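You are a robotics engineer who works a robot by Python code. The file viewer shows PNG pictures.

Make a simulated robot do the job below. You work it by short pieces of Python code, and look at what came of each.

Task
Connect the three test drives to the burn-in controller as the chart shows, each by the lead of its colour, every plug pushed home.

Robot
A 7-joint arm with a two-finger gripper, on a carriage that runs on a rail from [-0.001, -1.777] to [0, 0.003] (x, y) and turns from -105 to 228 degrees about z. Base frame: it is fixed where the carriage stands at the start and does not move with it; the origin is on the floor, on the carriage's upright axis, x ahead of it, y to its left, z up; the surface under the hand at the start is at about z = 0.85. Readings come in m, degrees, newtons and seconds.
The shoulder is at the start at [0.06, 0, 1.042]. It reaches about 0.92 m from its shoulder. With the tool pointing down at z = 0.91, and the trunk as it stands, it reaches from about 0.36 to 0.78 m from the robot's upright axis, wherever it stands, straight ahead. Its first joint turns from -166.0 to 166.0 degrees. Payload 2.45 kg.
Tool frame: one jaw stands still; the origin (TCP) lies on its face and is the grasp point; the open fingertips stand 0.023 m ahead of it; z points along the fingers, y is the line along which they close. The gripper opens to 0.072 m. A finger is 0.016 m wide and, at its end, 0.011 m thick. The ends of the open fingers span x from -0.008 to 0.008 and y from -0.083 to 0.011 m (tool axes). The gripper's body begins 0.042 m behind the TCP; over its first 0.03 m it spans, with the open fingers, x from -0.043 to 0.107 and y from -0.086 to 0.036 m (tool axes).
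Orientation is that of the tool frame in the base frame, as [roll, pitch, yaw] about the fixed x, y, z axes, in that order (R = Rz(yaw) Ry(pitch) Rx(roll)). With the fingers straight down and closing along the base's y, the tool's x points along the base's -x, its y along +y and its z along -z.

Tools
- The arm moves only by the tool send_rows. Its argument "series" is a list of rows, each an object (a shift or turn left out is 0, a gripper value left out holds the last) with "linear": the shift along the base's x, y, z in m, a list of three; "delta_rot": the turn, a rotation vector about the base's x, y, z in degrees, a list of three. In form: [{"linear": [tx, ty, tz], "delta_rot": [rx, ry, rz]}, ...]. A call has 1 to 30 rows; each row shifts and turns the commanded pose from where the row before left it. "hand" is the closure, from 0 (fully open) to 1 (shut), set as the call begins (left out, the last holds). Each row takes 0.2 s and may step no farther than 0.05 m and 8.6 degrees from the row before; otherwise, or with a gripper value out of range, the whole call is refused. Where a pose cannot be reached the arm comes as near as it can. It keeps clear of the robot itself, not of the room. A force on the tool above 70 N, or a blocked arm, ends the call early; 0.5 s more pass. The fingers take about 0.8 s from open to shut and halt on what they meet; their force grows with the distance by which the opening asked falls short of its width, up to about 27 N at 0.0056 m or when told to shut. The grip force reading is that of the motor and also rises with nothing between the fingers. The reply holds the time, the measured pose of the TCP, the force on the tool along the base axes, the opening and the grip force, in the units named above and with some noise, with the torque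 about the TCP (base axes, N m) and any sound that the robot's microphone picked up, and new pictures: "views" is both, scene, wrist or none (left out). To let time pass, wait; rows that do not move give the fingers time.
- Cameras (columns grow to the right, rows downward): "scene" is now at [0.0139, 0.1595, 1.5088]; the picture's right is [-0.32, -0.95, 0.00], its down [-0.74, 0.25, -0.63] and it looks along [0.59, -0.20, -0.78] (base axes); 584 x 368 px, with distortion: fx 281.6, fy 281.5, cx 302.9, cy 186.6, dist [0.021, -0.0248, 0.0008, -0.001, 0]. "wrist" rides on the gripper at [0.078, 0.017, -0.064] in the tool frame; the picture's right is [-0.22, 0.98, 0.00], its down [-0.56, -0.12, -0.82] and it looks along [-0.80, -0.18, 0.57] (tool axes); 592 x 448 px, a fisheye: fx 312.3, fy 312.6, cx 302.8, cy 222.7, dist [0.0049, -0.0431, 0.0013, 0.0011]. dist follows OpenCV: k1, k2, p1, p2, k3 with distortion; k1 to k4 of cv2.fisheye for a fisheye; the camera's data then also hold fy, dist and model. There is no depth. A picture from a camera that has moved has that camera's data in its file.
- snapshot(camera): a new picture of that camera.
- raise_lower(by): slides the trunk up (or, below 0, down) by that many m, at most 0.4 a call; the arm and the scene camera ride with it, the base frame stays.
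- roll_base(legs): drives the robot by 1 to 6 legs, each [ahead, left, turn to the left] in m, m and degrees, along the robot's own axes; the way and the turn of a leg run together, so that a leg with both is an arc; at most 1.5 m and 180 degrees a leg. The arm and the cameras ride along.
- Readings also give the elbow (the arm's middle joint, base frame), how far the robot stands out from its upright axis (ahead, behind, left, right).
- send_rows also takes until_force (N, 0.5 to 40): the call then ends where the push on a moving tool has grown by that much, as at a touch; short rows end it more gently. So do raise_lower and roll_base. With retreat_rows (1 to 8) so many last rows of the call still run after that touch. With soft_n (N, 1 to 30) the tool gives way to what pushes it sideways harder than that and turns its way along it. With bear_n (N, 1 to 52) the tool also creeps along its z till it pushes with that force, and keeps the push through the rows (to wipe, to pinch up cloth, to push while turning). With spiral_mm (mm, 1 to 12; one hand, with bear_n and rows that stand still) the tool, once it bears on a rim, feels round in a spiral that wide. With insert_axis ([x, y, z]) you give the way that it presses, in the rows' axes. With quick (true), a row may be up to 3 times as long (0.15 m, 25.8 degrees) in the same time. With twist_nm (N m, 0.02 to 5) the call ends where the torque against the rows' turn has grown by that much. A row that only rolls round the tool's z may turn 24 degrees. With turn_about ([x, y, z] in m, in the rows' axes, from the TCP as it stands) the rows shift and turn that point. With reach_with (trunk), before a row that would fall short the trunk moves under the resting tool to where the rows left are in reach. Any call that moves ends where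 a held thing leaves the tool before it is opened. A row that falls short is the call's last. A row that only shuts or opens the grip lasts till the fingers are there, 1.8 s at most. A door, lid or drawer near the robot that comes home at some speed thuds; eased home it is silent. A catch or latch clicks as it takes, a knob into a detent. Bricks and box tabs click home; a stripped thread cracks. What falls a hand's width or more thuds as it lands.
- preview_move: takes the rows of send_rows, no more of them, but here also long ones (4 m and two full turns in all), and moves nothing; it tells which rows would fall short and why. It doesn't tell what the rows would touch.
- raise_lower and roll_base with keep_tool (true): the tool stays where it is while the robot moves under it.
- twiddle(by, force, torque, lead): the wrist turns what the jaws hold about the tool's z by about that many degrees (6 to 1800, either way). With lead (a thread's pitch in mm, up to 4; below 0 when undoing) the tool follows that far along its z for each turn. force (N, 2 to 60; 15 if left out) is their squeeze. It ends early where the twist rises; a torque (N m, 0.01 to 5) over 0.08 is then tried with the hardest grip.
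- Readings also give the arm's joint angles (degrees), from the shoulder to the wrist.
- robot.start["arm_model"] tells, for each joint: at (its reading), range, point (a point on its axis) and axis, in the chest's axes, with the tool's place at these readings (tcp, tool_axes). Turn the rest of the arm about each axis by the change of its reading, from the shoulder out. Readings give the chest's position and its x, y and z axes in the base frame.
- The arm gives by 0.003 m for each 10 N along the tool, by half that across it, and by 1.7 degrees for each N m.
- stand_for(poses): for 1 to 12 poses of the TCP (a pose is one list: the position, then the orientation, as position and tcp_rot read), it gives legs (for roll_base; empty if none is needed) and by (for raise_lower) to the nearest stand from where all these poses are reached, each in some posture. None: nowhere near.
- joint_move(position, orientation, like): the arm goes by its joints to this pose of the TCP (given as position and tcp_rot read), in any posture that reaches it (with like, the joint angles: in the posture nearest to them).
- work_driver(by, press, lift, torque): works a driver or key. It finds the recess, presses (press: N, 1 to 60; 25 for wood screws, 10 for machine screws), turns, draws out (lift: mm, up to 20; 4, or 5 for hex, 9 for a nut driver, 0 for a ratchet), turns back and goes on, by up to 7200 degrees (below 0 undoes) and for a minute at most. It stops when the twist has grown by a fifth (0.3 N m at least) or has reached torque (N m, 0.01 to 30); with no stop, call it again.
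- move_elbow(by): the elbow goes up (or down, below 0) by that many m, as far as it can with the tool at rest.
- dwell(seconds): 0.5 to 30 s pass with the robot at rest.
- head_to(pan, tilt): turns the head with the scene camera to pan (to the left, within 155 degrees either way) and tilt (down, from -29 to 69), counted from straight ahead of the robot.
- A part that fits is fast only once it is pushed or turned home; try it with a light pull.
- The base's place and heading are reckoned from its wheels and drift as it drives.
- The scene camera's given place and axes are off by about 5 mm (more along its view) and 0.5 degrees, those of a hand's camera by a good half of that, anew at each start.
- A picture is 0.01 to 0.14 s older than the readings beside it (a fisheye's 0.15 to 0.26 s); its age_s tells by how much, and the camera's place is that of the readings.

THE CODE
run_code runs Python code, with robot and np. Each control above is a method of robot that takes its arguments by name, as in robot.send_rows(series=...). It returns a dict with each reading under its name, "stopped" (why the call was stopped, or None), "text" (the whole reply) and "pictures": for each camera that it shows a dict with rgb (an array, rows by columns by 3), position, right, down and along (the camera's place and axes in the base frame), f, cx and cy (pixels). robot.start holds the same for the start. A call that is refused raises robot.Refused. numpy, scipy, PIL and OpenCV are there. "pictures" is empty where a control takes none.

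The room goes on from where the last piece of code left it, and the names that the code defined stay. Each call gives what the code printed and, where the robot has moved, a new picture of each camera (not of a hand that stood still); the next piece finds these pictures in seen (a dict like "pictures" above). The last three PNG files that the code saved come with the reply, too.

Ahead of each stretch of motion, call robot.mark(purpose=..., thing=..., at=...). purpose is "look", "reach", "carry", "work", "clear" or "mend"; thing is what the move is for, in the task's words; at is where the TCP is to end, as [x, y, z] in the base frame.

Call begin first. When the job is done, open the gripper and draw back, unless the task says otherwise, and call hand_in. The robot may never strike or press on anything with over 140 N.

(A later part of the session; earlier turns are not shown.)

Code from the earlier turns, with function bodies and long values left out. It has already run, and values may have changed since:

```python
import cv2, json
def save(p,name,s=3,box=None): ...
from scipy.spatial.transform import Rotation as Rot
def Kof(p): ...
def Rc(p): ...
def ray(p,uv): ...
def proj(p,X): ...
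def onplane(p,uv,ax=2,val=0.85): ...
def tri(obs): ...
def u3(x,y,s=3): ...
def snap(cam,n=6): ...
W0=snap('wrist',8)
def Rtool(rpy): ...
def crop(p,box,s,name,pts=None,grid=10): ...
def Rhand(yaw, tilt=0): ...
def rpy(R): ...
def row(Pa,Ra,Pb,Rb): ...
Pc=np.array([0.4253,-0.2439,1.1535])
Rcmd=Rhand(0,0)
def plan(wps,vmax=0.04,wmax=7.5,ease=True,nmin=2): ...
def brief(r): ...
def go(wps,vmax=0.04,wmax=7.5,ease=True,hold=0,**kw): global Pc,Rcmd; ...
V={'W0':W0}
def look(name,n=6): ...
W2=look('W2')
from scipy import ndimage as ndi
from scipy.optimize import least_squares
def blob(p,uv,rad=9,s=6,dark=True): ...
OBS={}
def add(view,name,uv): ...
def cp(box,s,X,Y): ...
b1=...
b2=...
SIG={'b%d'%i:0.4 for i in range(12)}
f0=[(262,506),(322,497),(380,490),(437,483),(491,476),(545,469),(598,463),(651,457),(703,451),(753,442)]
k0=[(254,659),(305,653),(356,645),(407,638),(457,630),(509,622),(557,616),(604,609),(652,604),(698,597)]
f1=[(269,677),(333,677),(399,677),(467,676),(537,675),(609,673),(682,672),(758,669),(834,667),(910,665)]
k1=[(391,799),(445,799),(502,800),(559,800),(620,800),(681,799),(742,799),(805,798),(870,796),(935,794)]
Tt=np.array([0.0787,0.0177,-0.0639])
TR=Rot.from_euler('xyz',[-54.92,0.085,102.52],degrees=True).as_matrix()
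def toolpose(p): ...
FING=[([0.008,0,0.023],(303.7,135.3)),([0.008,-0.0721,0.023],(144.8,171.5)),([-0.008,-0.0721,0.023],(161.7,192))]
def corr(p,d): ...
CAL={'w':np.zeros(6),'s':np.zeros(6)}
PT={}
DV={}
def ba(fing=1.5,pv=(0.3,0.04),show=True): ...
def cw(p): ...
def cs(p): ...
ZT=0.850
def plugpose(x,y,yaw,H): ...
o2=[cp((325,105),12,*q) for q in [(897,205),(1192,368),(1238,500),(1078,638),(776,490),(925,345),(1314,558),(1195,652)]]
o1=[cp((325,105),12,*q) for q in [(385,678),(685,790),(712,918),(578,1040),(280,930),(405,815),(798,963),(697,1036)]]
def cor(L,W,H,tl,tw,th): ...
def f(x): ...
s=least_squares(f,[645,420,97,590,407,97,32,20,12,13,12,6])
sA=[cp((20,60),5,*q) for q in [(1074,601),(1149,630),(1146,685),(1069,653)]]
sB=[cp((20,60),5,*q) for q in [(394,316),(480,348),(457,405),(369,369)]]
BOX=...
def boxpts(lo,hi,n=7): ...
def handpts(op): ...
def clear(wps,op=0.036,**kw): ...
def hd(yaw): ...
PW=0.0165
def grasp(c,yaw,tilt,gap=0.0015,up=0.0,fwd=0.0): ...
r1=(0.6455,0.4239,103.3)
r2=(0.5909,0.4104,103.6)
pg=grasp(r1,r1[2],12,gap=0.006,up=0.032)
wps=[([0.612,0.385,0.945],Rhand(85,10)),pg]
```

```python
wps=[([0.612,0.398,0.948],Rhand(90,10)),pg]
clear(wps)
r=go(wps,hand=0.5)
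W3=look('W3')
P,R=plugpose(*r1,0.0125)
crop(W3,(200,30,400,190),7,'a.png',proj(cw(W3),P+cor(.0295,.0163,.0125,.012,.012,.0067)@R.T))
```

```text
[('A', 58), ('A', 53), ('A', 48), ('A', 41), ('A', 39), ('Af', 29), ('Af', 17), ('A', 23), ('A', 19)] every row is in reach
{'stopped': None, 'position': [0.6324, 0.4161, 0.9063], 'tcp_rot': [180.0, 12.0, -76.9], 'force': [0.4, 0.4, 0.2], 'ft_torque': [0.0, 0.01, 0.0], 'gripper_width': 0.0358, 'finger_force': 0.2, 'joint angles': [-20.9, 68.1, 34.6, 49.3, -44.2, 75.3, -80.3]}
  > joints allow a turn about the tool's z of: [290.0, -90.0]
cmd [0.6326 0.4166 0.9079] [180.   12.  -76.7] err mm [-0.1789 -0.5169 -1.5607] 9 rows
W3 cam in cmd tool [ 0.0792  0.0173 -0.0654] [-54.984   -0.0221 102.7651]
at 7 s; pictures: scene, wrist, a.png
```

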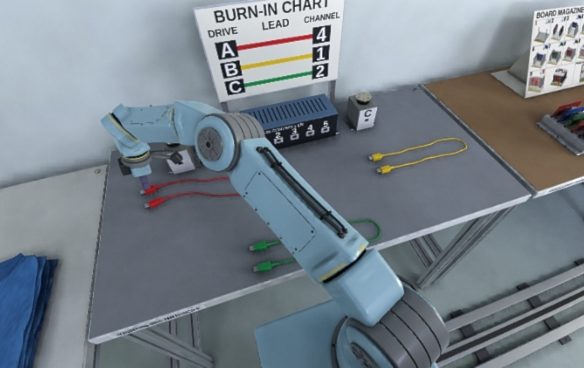

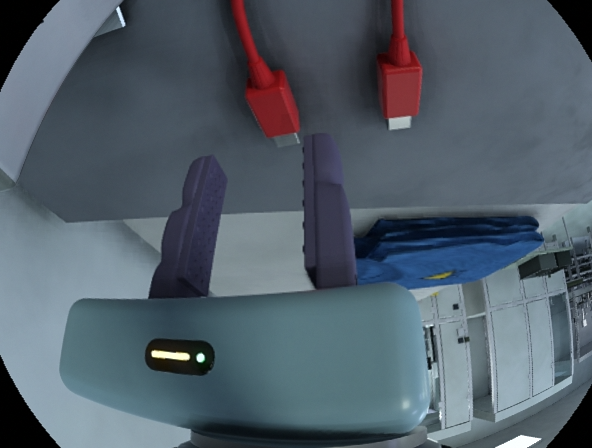

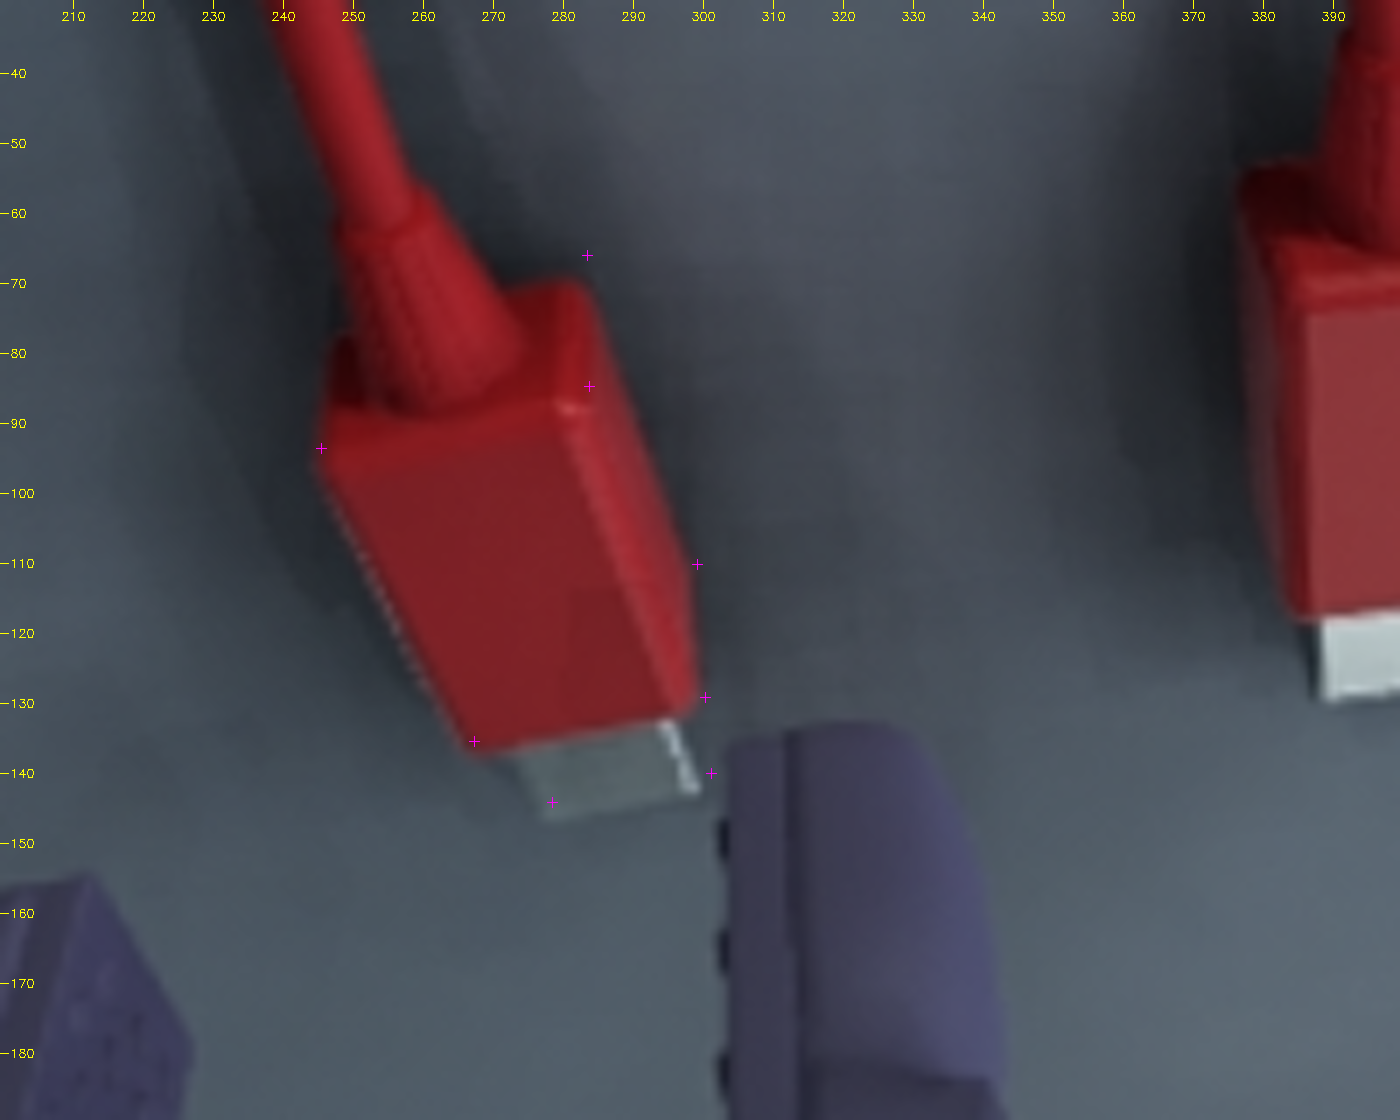

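```python
def chroma(p,col):
    a=p['rgb'].astype(np.float32); R,G,B=a[...,0],a[...,1],a[...,2]
    return {'r':R-(G+B)/2,'y':(R+G)/2-B,'g':G-(R+B)/2}[col],a.mean(2)
def edgepts(p,col,thr=0.3):
    c,m=chroma(p,col); mask=(c/(m+10)>thr).astype(np.uint8); mask=cv2.morphologyEx(mask,cv2.MORPH_CLOSE,np.ones((3,3),np.uint8))
    g=ndi.gaussian_filter(mask.astype(float),1.5); gy,gx=np.gradient(g)
    cs_,_=cv2.findContours(mask,cv2.RETR_LIST,cv2.CHAIN_APPROX_NONE); q=np.concatenate([k[:,0] for k in cs_ if len(k)>20])
    n=-np.c_[gx[q[:,1],q[:,0]],gy[q[:,1],q[:,0]]]; n/=np.linalg.norm(n,axis=1)[:,None]+1e-9
    t=np.linspace(-2,3,51); pr=ndi.map_coordinates(c,[q[:,1,None]+n[:,1,None]*t,q[:,0,None]+n[:,0,None]*t],order=3,mode='nearest')
    h=(pr[:,:4].mean(1)+pr[:,-4:].mean(1))/2; tt=t[0]+0.1*((pr>h[:,None]).sum(1)-.5)
    return q+n*tt[:,None]
def rays(p,uv): return np.array([ray(p,q) for q in uv])
def sdbox(X,h,r):
    q=np.abs(X)-(np.array(h)-r); return np.linalg.norm(np.maximum(q,0),axis=-1)+np.minimum(q.max(-1),0)-r
def sdplug(X,D):
    L,W,H,rr,bl,ra,rb=D[:7]; d=sdbox(X,[L/2,W/2,H/2],rr); s=-X[...,0]-L/2
    e=np.stack([np.hypot(X[...,1],X[...,2])-(ra+(rb-ra)*np.clip(s/bl,0,1)),np.maximum(-s-2,s-bl)],-1)
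    return np.minimum(d,np.linalg.norm(np.maximum(e,0),axis=-1)+np.minimum(e.max(-1),0))
def silres(o,d,P,R,D,sd=sdplug):
    ol=(o-P)@R*1000; dl=d@R; t0=-(dl@ol); t=t0[:,None]+np.linspace(-32,32,161)
    v=sd(ol+dl[:,None,:]*t[...,None],D); i=v.argmin(1); X=ol+dl*t[np.arange(len(d)),i][:,None]
    return v.min(1),X
def pick(p,E,P,R,D,tol=1.5,back=8):
    E=E[np.linalg.norm(E-proj(p,P),axis=1)<0.035*p['f']/np.linalg.norm(P-p['position'])]
    d=rays(p,E); v,X=silres(p['position'],d,P,R,D); k=(np.abs(v)<tol)&(X[:,0]>-D[0]/2-back); return E[k],d[k]
DIM=np.array([30,17,13,1.5,15,4.8,3.2])
poses={'r1':list(r1),'r2':list(r2)}; zt=850.
for it in range(3):
    data=[]
    for v in ('W2','W3'):
        p=cw(V[v]); E=edgepts(p,'r')
        for n in poses:
            P,R=plugpose(*poses[n],DIM[2]/1000); P[2]+=(zt-850)/1000; e,d=pick(p,E,P,R,DIM,[2,1,.6][it]); data.append((v,n,p,e,d))
    def f(x):
        D=np.r_[x[7:11],15,x[11:13]]; r=[]
        for v,n,p,e,d in data:
            k=0 if n=='r1' else 3; P,R=plugpose(x[k]/1000,x[k+1]/1000,x[k+2],D[2]/1000); P[2]+=(x[6]-850)/1000
            r.append(silres(p['position'],d,P,R,D)[0])
        return np.concatenate(r)
    x0=np.r_[np.array(poses['r1'])*[1000,1000,1],np.array(poses['r2'])*[1000,1000,1],zt,DIM[:4],DIM[5:7]]
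    s=least_squares(f,x0,loss='soft_l1',f_scale=.2,diff_step=None,x_scale=1); x=s.x
    poses={'r1':list(x[:3]/[1000,1000,1]),'r2':list(x[3:6]/[1000,1000,1])}; zt=x[6]; DIM=np.r_[x[7:11],15,x[11:13]]
    print(x,np.std(s.fun),len(s.fun))
crop(W3,(230,30,440,160),7,'a.png',np.concatenate([d[3] for d in data if d[0]=='W3']))
print(toolpose(W3)[0],rpy(toolpose(W3)[1]))
```

```text
[646.0745 425.4607 103.2412 590.497  412.2854 103.4497 848.35    31.0414
  17.3179  14.9908   2.7292   5.2695   2.2972] 0.35787280420146744 555
[646.068  425.5093 103.1879 590.4634 412.4036 103.4654 848.4029  31.1242
  17.3002  14.8776   2.6394   5.4042   2.0772] 0.28533640996163007 530
[646.071  425.6975 103.1451 590.344  412.7055 103.4743 848.4552  30.8787
  17.2965  14.6154   2.3859   5.4784   2.1353] 0.18643536493590637 496
[0.6336 0.416  0.9093] [-179.9337   12.0392  -76.9507]
at 7 s; pictures: a.png
```

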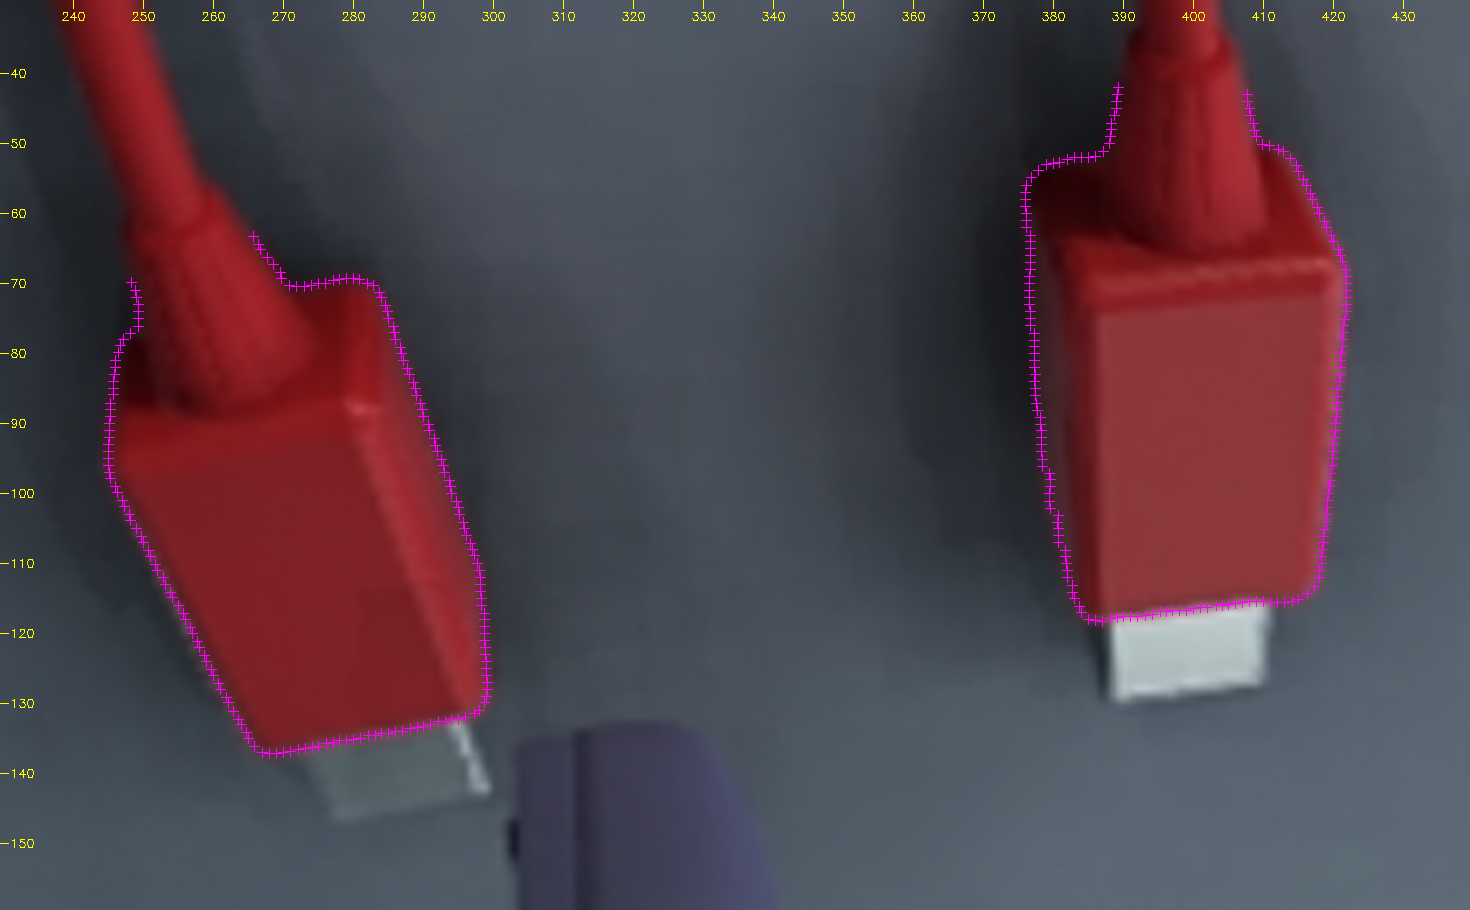

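```python
ZT=0.849; PW=0.017
r1=(0.6461,0.4255,103.2); r2=(0.5904,0.4124,103.5)
g=grasp(r1,r1[2],12,gap=0.0015,fwd=-0.001)
g0=grasp(r1,r1[2],12,gap=0.003,up=0.012,fwd=-0.001)
r=go([g0,g],vmax=0.012,until_force=6)
W4=look('W4',3); print(toolpose(W4)[0])
crop(W4,(200,60,360,220),7,'a.png')
```

```text
{'stopped': None, 'position': [0.6393, 0.4172, 0.8759], 'tcp_rot': [180.0, 11.9, -77.0], 'force': [-0.8, -0.3, -0.6], 'ft_torque': [0.0, 0.01, -0.01], 'gripper_width': 0.0358, 'finger_force': 0.0, 'joint angles': [-21.4, 71.5, 34.1, 47.4, -44.1, 73.4, -80.4]}
  > joints allow a turn about the tool's z of: [290.0, -90.0]
cmd [0.6375 0.4182 0.8749] [180.   12.  -76.8] err mm [ 1.7677 -1.0364  1.0393] 5 rows
W4 cam in cmd tool [ 0.0785  0.0182 -0.0652] [-54.9464  -0.0014 102.7357]
[0.6374 0.418  0.8762]
at 9 s; pictures: scene, wrist, a.png
```

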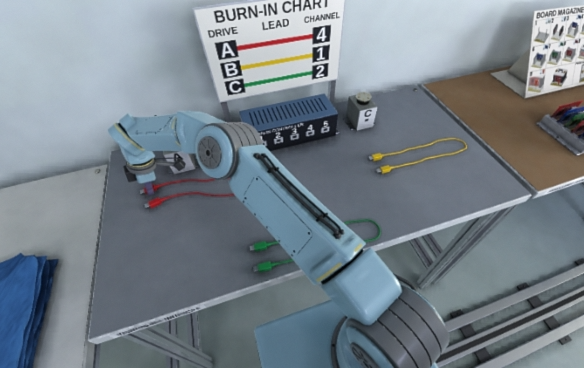

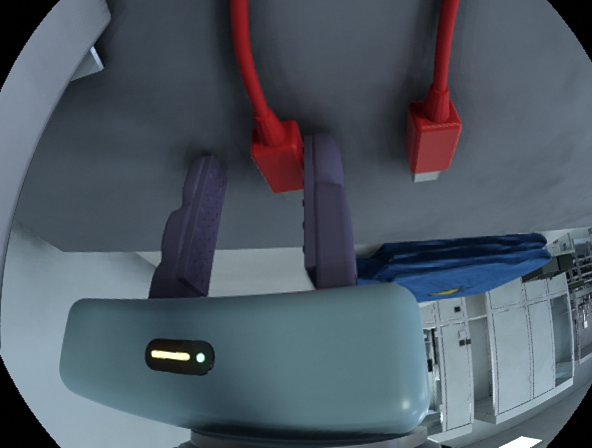

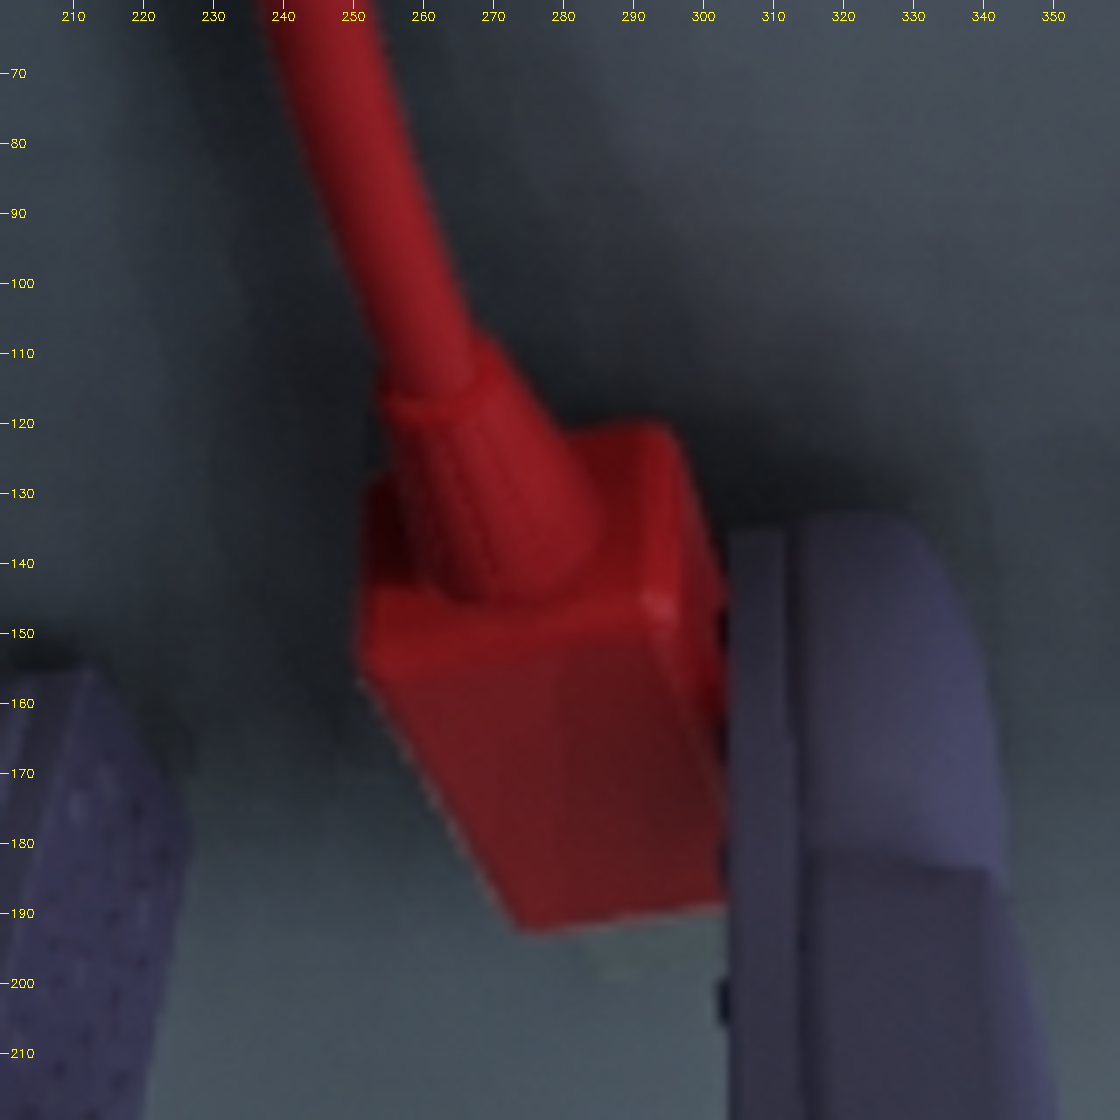

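```python
def fitplug(ps,col,P,R,free=(0,1,2,3,4,5),tols=(2.5,1.2,.7),prior=(3,3,3,4,4,4),excl=None,D=None):
    D=DIM if D is None else D
    if isinstance(ps,dict): ps=[ps]
    Es=[edgepts(p,col) for p in ps]
    if excl is not None: Es=[E[~excl(E)] for E in Es]
    free=list(free); pr=np.array(prior,float)[free]; x=np.zeros(len(free))
    def pose(x):
        z=np.zeros(6); z[free]=x; return P+R@z[:3]/1000,R@Rot.from_rotvec(z[3:],degrees=True).as_matrix()
    for tol in tols:
        sel=[pick(p,E,*pose(x),D,tol) for p,E in zip(ps,Es)]
        s=least_squares(lambda x:np.concatenate([silres(p['position'],d,*pose(x),D)[0]/.3 for p,(e,d) in zip(ps,sel)]+[x/pr]),x,loss='soft_l1'); x=s.x
    print('fit d',np.round(x,2),'sd',np.round(np.sqrt(np.diag(np.linalg.inv(s.jac.T@s.jac))),2),'rms',round(float(np.std(s.fun)*.3),3),len(s.fun))
    return (*pose(x),sel[-1][0])
fx=lambda E:(E[:,0]>300)&(E[:,0]<360)&(E[:,1]>130)
# refine the shape with three views
data=[]
for v in ('W2','W3','W4'):
    p=cw(V[v]); E=edgepts(p,'r'); E=E[~fx(E)]
    for n in poses:
        P,R=plugpose(*poses[n],DIM[2]/1000); P[2]=(zt+DIM[2]/2)/1000; e,d=pick(p,E,P,R,DIM,1.0,back=5); data.append((v,n,p,e,d))
x0=np.r_[np.array(poses['r1'])*[1000,1000,1],np.array(poses['r2'])*[1000,1000,1],zt,DIM[:4],DIM[5:7]]
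def f(x):
    D=np.r_[x[7:11],15,x[11:13]]; r=[]
    for v,n,p,e,d in data:
        k=0 if n=='r1' else 3; P,R=plugpose(x[k]/1000,x[k+1]/1000,x[k+2],D[2]/1000); P[2]=(x[6]+D[2]/2)/1000
        r.append(silres(p['position'],d,P,R,D)[0])
    return np.concatenate(r)
s=least_squares(f,x0,loss='soft_l1',f_scale=.2); x=s.x; print(x,np.std(s.fun),len(s.fun))
DIM=np.r_[x[7:11],15,x[11:13]]; ZC=(x[6]+DIM[2]/2)/1000; r1=tuple(x[:3]/[1000,1000,1]); r2=tuple(x[3:6]/[1000,1000,1]); print(ZC)
r=robot.send_rows(series=[{'linear':[0,0,0]}],hand=1.0); brief(r)
W5=look('W5')
P,R,e=fitplug(cw(W5),'r',np.array([r1[0],r1[1],ZC])+hd(r1[2]+90)*.0015,Rot.from_euler('z',r1[2],degrees=True).as_matrix(),free=(0,1,5),excl=fx)
print(P,rpy(R)); TP,TRr=toolpose(W5); print('in tool',TRr.T@(P-TP),rpy(TRr.T@R))
crop(W5,(200,60,360,220),7,'a.png',e)
```

```text
[645.8781 425.1514 102.691  590.3104 412.338  103.0947 849.6081  29.7116
  16.4459  12.6689  -1.1884   4.1253   4.9541] 0.2755328540112272 700
0.8559425452586121
{'stopped': None, 'position': [0.6393, 0.4172, 0.8759], 'tcp_rot': [180.0, 11.9, -77.0], 'force': [-0.6, -0.5, 0.1], 'ft_torque': [-0.02, 0.02, 0.02], 'gripper_width': 0.0159, 'finger_force': 25.9, 'joint angles': [-21.4, 71.5, 34.1, 47.4, -44.1, 73.4, -80.4]}
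  > mean force: [0.1, -0.17, 0.04]
  > joints allow a turn about the tool's z of: [290.0, -90.0]
W5 cam in cmd tool [ 0.0785  0.0182 -0.0652] [-54.9518  -0.0132 102.7402]
fit d [ 0.39 -0.9   0.96] sd [0.1  0.06 0.25] rms 0.096 116
[0.6452 0.4254 0.8559] [  0.       0.     103.6488]
in tool [-0.0011 -0.0091  0.0209] [-179.7994  -12.0081  179.2991]
at 10 s; pictures: scene, wrist, a.png
```

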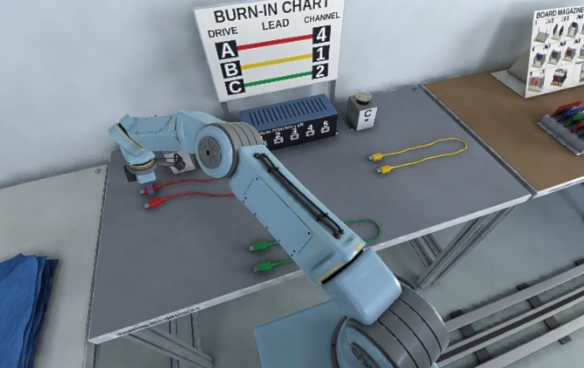

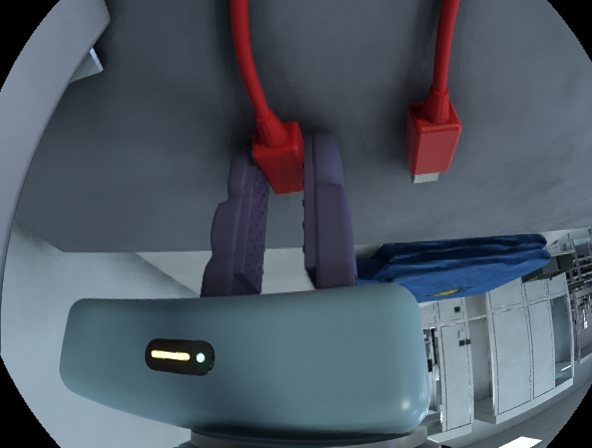

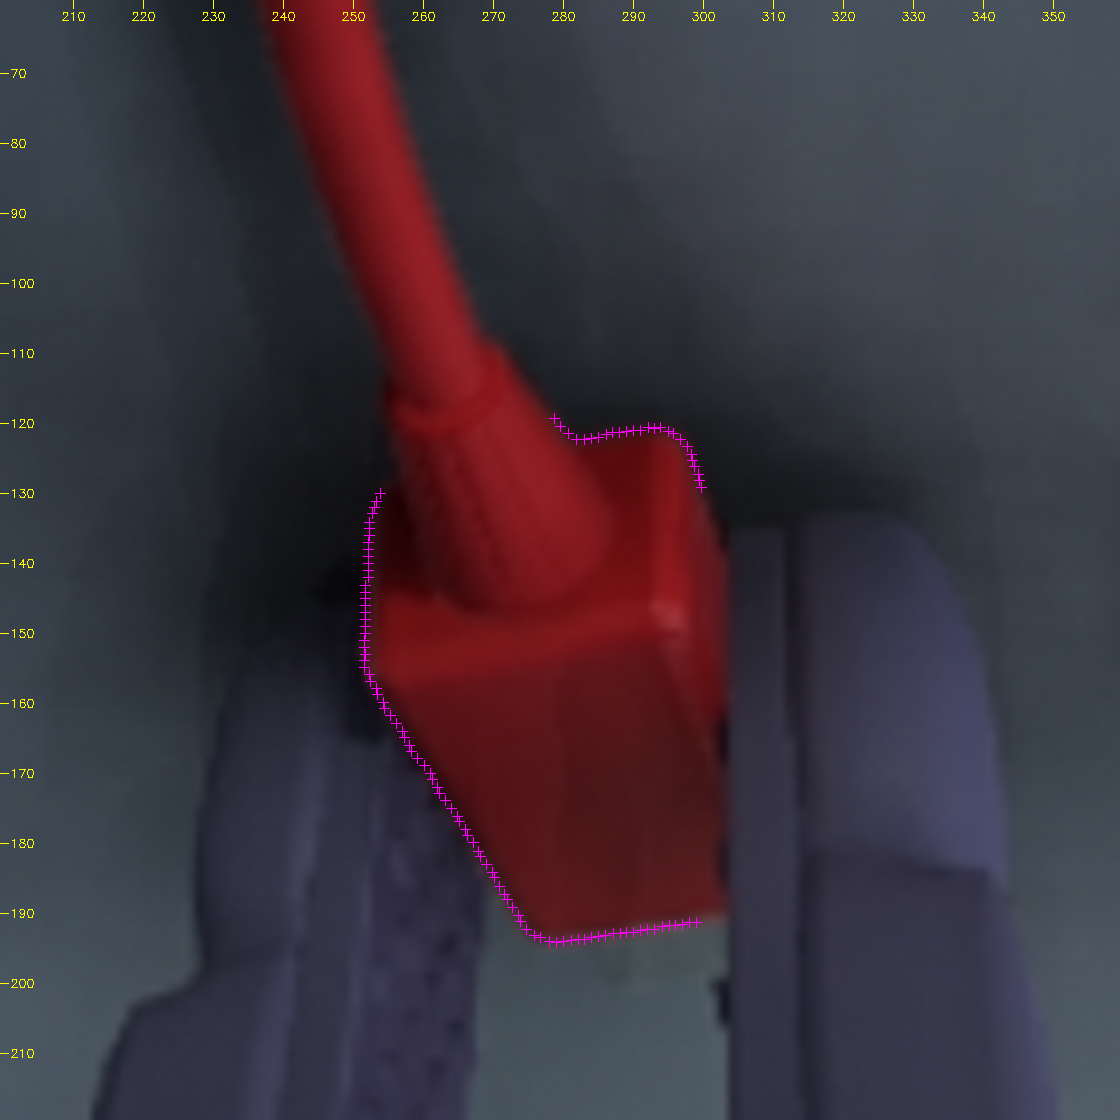

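```python
def f(x):
    D=np.r_[x[7:10],1.5,15,x[10:12]]; r=[]
    for v,n,p,e,d in data:
        k=0 if n=='r1' else 3; P,R=plugpose(x[k]/1000,x[k+1]/1000,x[k+2],D[2]/1000); P[2]=(x[6]+D[2]/2)/1000
        if v=='W2': P=P+np.r_[x[12:14],0]/1000
        r.append(silres(p['position'],d,P,R,D)[0])
    return np.concatenate(r+[x[12:14]*.3])
s=least_squares(f,np.r_[645.9,425.2,103,590.3,412.3,103,849,30,17,13.5,5,3,0,0],loss='soft_l1',f_scale=.2); x=s.x; print(x,np.std(s.fun))
DIM=np.r_[x[7:10],1.5,15,x[10:12]]; ZC=(x[6]+DIM[2]/2)/1000; r1=tuple(x[:3]/[1000,1000,1]); r2=tuple(x[3:6]/[1000,1000,1]); print(ZC)
Rz=lambda a:Rot.from_euler('z',a,degrees=True).as_matrix()
P,R,e=fitplug(cw(W5),'r',np.array([r1[0],r1[1],ZC]),Rz(r1[2]),free=(0,1,5),excl=fx)
TP,TRr=toolpose(W5); HP,HR=TRr.T@(P-TP),TRr.T@R; print('in tool',HP,rpy(HR))
def hand_for(Pp,Rp=np.eye(3)):
    R=Rp@HR.T; return np.array(Pp)-R@HP,R
NOSE=DIM[0]/2000+0.012
s4=PT['s4']
pre=hand_for(s4+[-NOSE-0.025,0.024,0.004])
wps=[([0.628,0.412,0.915],Rhand(100,12)),([0.603,0.36,0.95],Rhand(68,12)),([0.60,0.22,0.955],Rhand(15,12)),([0.618,0.03,0.935],Rhand(0,12)),pre]
clear(wps,op=0.017,vmax=0.033); print(pre[0],rpy(pre[1]))
```

```text
[645.9219 426.1939 102.5775 589.925  413.129  103.4548 848.4285  30.8617
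  17.1229  13.5237   3.7172   5.6246   0.8041  -0.6542] 0.36335983994752585
0.8551903688196969
fit d [0.38 0.51 0.72] sd [0.09 0.05 0.28] rms 0.094 116
in tool [-0.0019 -0.0095  0.0219] [-179.8752  -12.0091  179.6632]
[('A', 14), ('A', 18), ('Af', 7), ('Af', 22), ('Af', 36), ('Af', 43), ('Af', 46), ('Af', 48), ('Af', 51), ('Bf', 57), ('Bf', 58), ('Bf', 64), ('B', 68), ('B', 71), ('ctl', 73), ('ctl', 70), ('ctl', 68), ('ctl', 65), ('ctl', 60), ('ctl', 53), ('ctl', 44), ('ctl', 35), ('ctl', 30)] every row is in reach
[ 0.6344 -0.0575  0.9126] [-179.944    12.0096  179.6822]
at 10 s; pictures: scene, wrist
```

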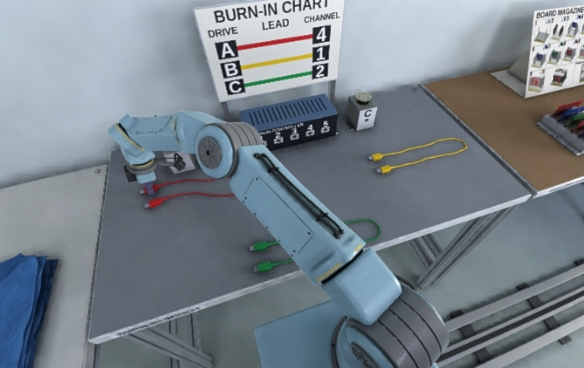

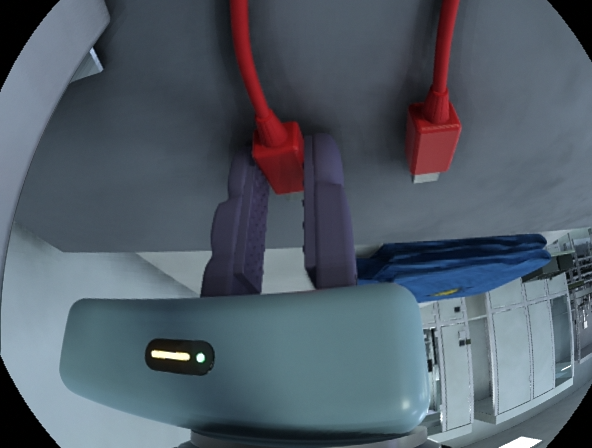

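```python
for v,n,p,e,d in data:
    q=r1 if n=='r1' else r2; P=np.array([q[0],q[1],ZC]); rs,X=silres(p['position'],d,P,Rz(q[2]),DIM)
    print(v,n,len(rs),np.round([rs.mean(),rs.std(),rs.min(),rs.max()],2))
    P2,R2,_=fitplug(p,'r',P,Rz(q[2]),free=(0,1,5),excl=fx); print('    ',P2,rpy(R2))
crop(W4,(230,80,480,210),6,'a.png',np.concatenate([d[3] for d in data if d[0]=='W4']))
```

```text
W2 r1 46 [-0.31  0.37 -1.2   0.14]
fit d [-1.47 -0.11  1.13] sd [0.12 0.08 0.61] rms 0.112 57
     [0.6464 0.4248 0.8552] [  0.       0.     103.7036]
W2 r2 56 [ 0.01  0.72 -1.26  1.24]
fit d [-1.9  -0.85 -0.38] sd [0.11 0.05 0.32] rms 0.181 95
     [0.5912 0.4115 0.8552] [  0.       0.     103.0784]
W3 r1 168 [ 0.06  0.22 -0.53  0.48]
fit d [ 0.3  -0.23  0.58] sd [0.07 0.03 0.17] rms 0.106 175
     [0.6461 0.4265 0.8552] [  0.       0.     103.1528]
W3 r2 173 [ 0.06  0.21 -0.48  0.52]
fit d [ 0.19 -0.14  0.15] sd [0.07 0.03 0.17] rms 0.157 181
     [0.59   0.4133 0.8552] [  0.      0.    103.605]
W4 r1 118 [-0.11  0.27 -0.57  0.51]
fit d [-0.67  0.25 -0.34] sd [0.09 0.05 0.28] rms 0.099 123
     [0.6458 0.4255 0.8552] [  0.       0.     102.2413]
W4 r2 139 [-0.06  0.63 -0.84  0.83]
fit d [-0.71  0.8   0.35] sd [0.08 0.03 0.18] rms 0.125 192
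     [0.5893 0.4123 0.8552] [  0.       0.     103.8006]
at 10 s; pictures: a.png
```

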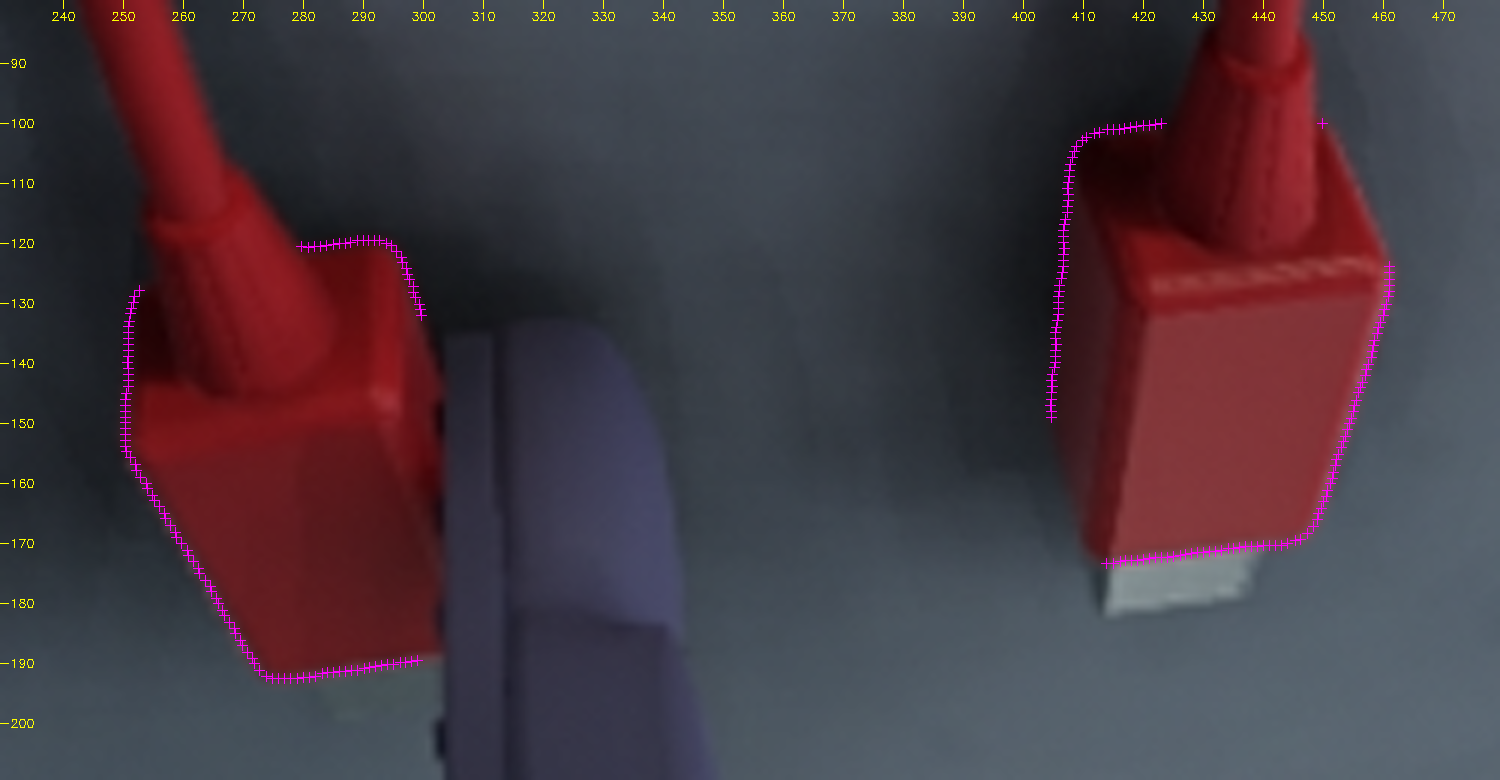

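```python
wn=['W0','W1','W2','W3','W4']
Tc=np.mean([V[v]['cmd'][1].T@(V[v]['position']-V[v]['cmd'][0]) for v in wn],0); TRc=Rot.from_matrix([V[v]['cmd'][1].T@Rc(V[v]) for v in wn]).mean().as_matrix(); print(Tc,rpy(TRc))
def viacmd(p,pos=True,rot=True):
    q=dict(p); P,R=p['cmd']
    if rot: q['right'],q['down'],q['along']=(R@TRc).T
    if pos: q['position']=P+Rc(q)@TRc.T@Tc
    return q
DIM=np.array([30.5,17,13.5,1.5,15,5,3.])
for mode in [(0,0),(1,0),(1,1)]:
    cams={v:cw(viacmd(V[v],*mode)) for v in ('W2','W3','W4')}; dat=[]
    for v,p in cams.items():
        E=edgepts(p,'r'); E=E[~fx(E)]
        for n,q in (('r1',r1),('r2',r2)):
            import io,contextlib
            with contextlib.redirect_stdout(io.StringIO()): P2,R2,e=fitplug(p,'r',np.array([q[0],q[1],ZC]),Rz(q[2]),free=(0,1,5),excl=fx,tols=(3,1.5,.7))
            e,d=pick(p,e,P2,R2,DIM,.7,back=1); dat.append((v,n,p,e,d))
    def f(x,free=False):
        D=np.r_[x[7:10],1.5,15,5,3]; r=[]
        for v,n,p,e,d in dat:
            k=0 if n=='r1' else 3; P=np.array([x[k],x[k+1],x[6]])/1000
            if free and v!='W4': P=P+(x[10:13] if v=='W2' else x[13:16])/1000
            r.append(silres(p['position'],d,P,Rz(x[k+2]),D)[0])
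        return np.concatenate(r+([x[10:]*.05] if free else []))
    x0=np.r_[645.9,425.2,103,590.3,412.3,103,856,30,17,13.5]
    s=least_squares(f,x0); print(mode,s.x,np.std(s.fun))
    s=least_squares(lambda x:f(x,True),np.r_[s.x,np.zeros(6)]); print('   free',s.x,np.std(s.fun))
Vs=dict(V); sv=(dict(CAL),dict(PT))
for v in ('W0','W1','W2'): V[v]=viacmd(Vs[v],1,0)
ba(1.5); V.update(Vs); CAL.update(sv[0]); PT.update(sv[1])
```

```text
[ 0.0793  0.0179 -0.0649] [-54.8969  -0.0442 102.654 ]
(0, 0) [645.8713 424.7138 102.9047 590.4714 411.3524 103.494  856.235   30.165
  16.8391  13.6495] 0.41699249558336854
   free [645.3386 414.987  103.2384 594.9587 403.0015 103.7667 862.5     27.4205
  15.4879  12.4533  -9.8462  -7.0515   7.0006   0.0679   1.0211   3.2092] 0.12177989645705853
(1, 0) [645.5119 423.011  103.2046 591.0379 410.0043 104.112  857.1616  30.5388
  16.8425  12.8733] 0.4810828807244229
   free [645.7812 414.3395 103.2401 595.3917 402.3516 103.765  861.9422  27.424
  15.4906  12.4566  -9.6443  -5.8778   8.3736  -1.09     1.4759   3.0459] 0.12183683544541873
(1, 1) [645.531  422.0716 103.0908 591.5445 409.1329 104.2238 857.9642  30.3746
  16.6781  12.7647] 0.5511712363242818
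   free [645.8298 414.8744 103.3391 595.1491 402.7444 103.7619 861.5567  27.5108
  15.5637  12.5412  -8.5127  -5.6655   8.3581  -1.058    1.4458   2.8789] 0.1167656737088011
cost 6.331106407840819 w [-2.67    2.227  -2.8546 -0.424   0.1138  0.3795] [0.5297 0.5934 1.1848 0.1582 0.098  0.0816] 
s [-0.7991  0.3388  1.8246 -0.2086 -0.2829  0.3671]
{'S0': 0.05, 'W0': 0.07, 'W1': 0.08, 'W2': 0.06, 'fing': 0.65} [-0.4821 -0.2481 -0.2506 -0.3877  0.7657  1.2003]
W0 [-0.05  0.01  0.07 -0.   -0.02 -0.  ]
W1 [ 0.11  0.07 -0.15 -0.01  0.02  0.01]
W2 [-0.06 -0.09  0.05  0.01 -0.01  0.  ]
s5 [ 0.6953 -0.1453  0.8866] [1.5 0.8 1.3]
s4 [ 0.6952 -0.0906  0.8867] [1.5 0.8 1.3]
s3 [ 0.6948 -0.036   0.8872] [1.5 0.7 1.3]
s2 [0.6944 0.0184 0.8875] [1.8 0.8 1.6]
s1 [0.6941 0.0728 0.8879] [1.8 0.7 1.5]
sB [0.693  0.2151 0.8891] [1.7 0.7 1.4]
sA [0.6927 0.3257 0.8892] [1.9 1.1 1.5]
sC [ 0.6961 -0.2995  0.8855] [2.7 2.7 2.2]
b6 [0.7215 0.3162 0.9559] [2.4 1.2 1.3]
b7 [0.7226 0.335  0.9553] [2.5 1.5 1.4]
Bbr [0.6946 0.1841 0.85  ] [2.1 0.9 2. ]
Bbl [0.6938 0.2468 0.8509] [2.4 1.1 2.2]
Btr [0.6951 0.1829 0.932 ] [2.  0.8 1.4]
Abr [0.6926 0.2933 0.8518] [2.7 1.5 2.5]
Abl [0.6935 0.3582 0.8503] [3.4 2.9 3.2]
Atr [0.6956 0.2941 0.9318] [2.9 1.5 1.8]
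Atl [0.6949 0.3585 0.9322] [4.  3.2 2.3]
at 10 s; pictures: none, as the robot has not moved
```

```python
DIM=np.array([30.2,16.8,13.6,1.5,15,5,3.]); ZC=0.8562
P,R,e=fitplug(cw(W5),'r',np.array([r1[0],r1[1],ZC]),Rz(r1[2]),free=(0,1,5),excl=fx)
TP,TRr=toolpose(W5); HP,HR=TRr.T@(P-TP),TRr.T@R; print('in tool',HP,rpy(HR))
NOSE=DIM[0]/2000+0.012
pre=hand_for(s4+[-NOSE-0.025,0.024,0.004])
wps=[([0.622,0.418,0.915],Rhand(100,12)),([0.598,0.37,0.955],Rhand(68,12)),([0.60,0.22,0.955],Rhand(15,12)),([0.618,0.03,0.935],Rhand(0,12)),pre]
clear(wps,op=0.017,vmax=0.033)
robot.mark(purpose='carry',thing='red lead, plug to channel 4',at=list(hand_for(s4+[-NOSE,0,0])[0]))
r=go(wps,vmax=0.033)
W6=look('W6'); save(W6,'a.png',3); S6=snap('scene'); crop(S6,(120,100,420,280),5,'b.png')
```

```text
fit d [-1.13  0.85  0.59] sd [0.08 0.05 0.26] rms 0.09 121
in tool [-0.0007 -0.0091  0.0206] [-179.9027  -12.0094  179.7956]
[('A', 15), ('A', 21), ('Af', 18), ('Af', 27), ('Af', 41), ('Af', 49), ('Af', 51), ('Af', 52), ('Af', 53), ('Af', 58), ('Bf', 59), ('Bf', 62), ('B', 67), ('B', 70), ('B', 72), ('ctl', 73), ('ctl', 70), ('ctl', 68), ('ctl', 65), ('ctl', 59), ('ctl', 52), ('ctl', 42), ('ctl', 33), ('ctl', 28)] every row is in reach
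{'stopped': None, 'position': [0.6375, -0.0594, 0.9108], 'tcp_rot': [-180.0, 11.9, 179.9], 'force': [-0.5, -0.7, 0.3], 'ft_torque': [0.01, 0.01, -0.01], 'gripper_width': 0.0159, 'finger_force': 26.7, 'joint angles': [14.2, 43.6, 12.0, 96.9, -23.4, 33.5, -2.4]}
  > joints allow a turn about the tool's z of: [260.0, -200.0]
cmd [ 0.6362 -0.0579  0.9116] [-179.944    12.0096  179.8117] err mm [ 1.2667 -1.4866 -0.7667] 24 rows
W6 cam in cmd tool [ 0.0781  0.0164 -0.0635] [-54.9419  -0.0435 102.5129]
at 15 s; pictures: scene, wrist, a.png, b.png
```

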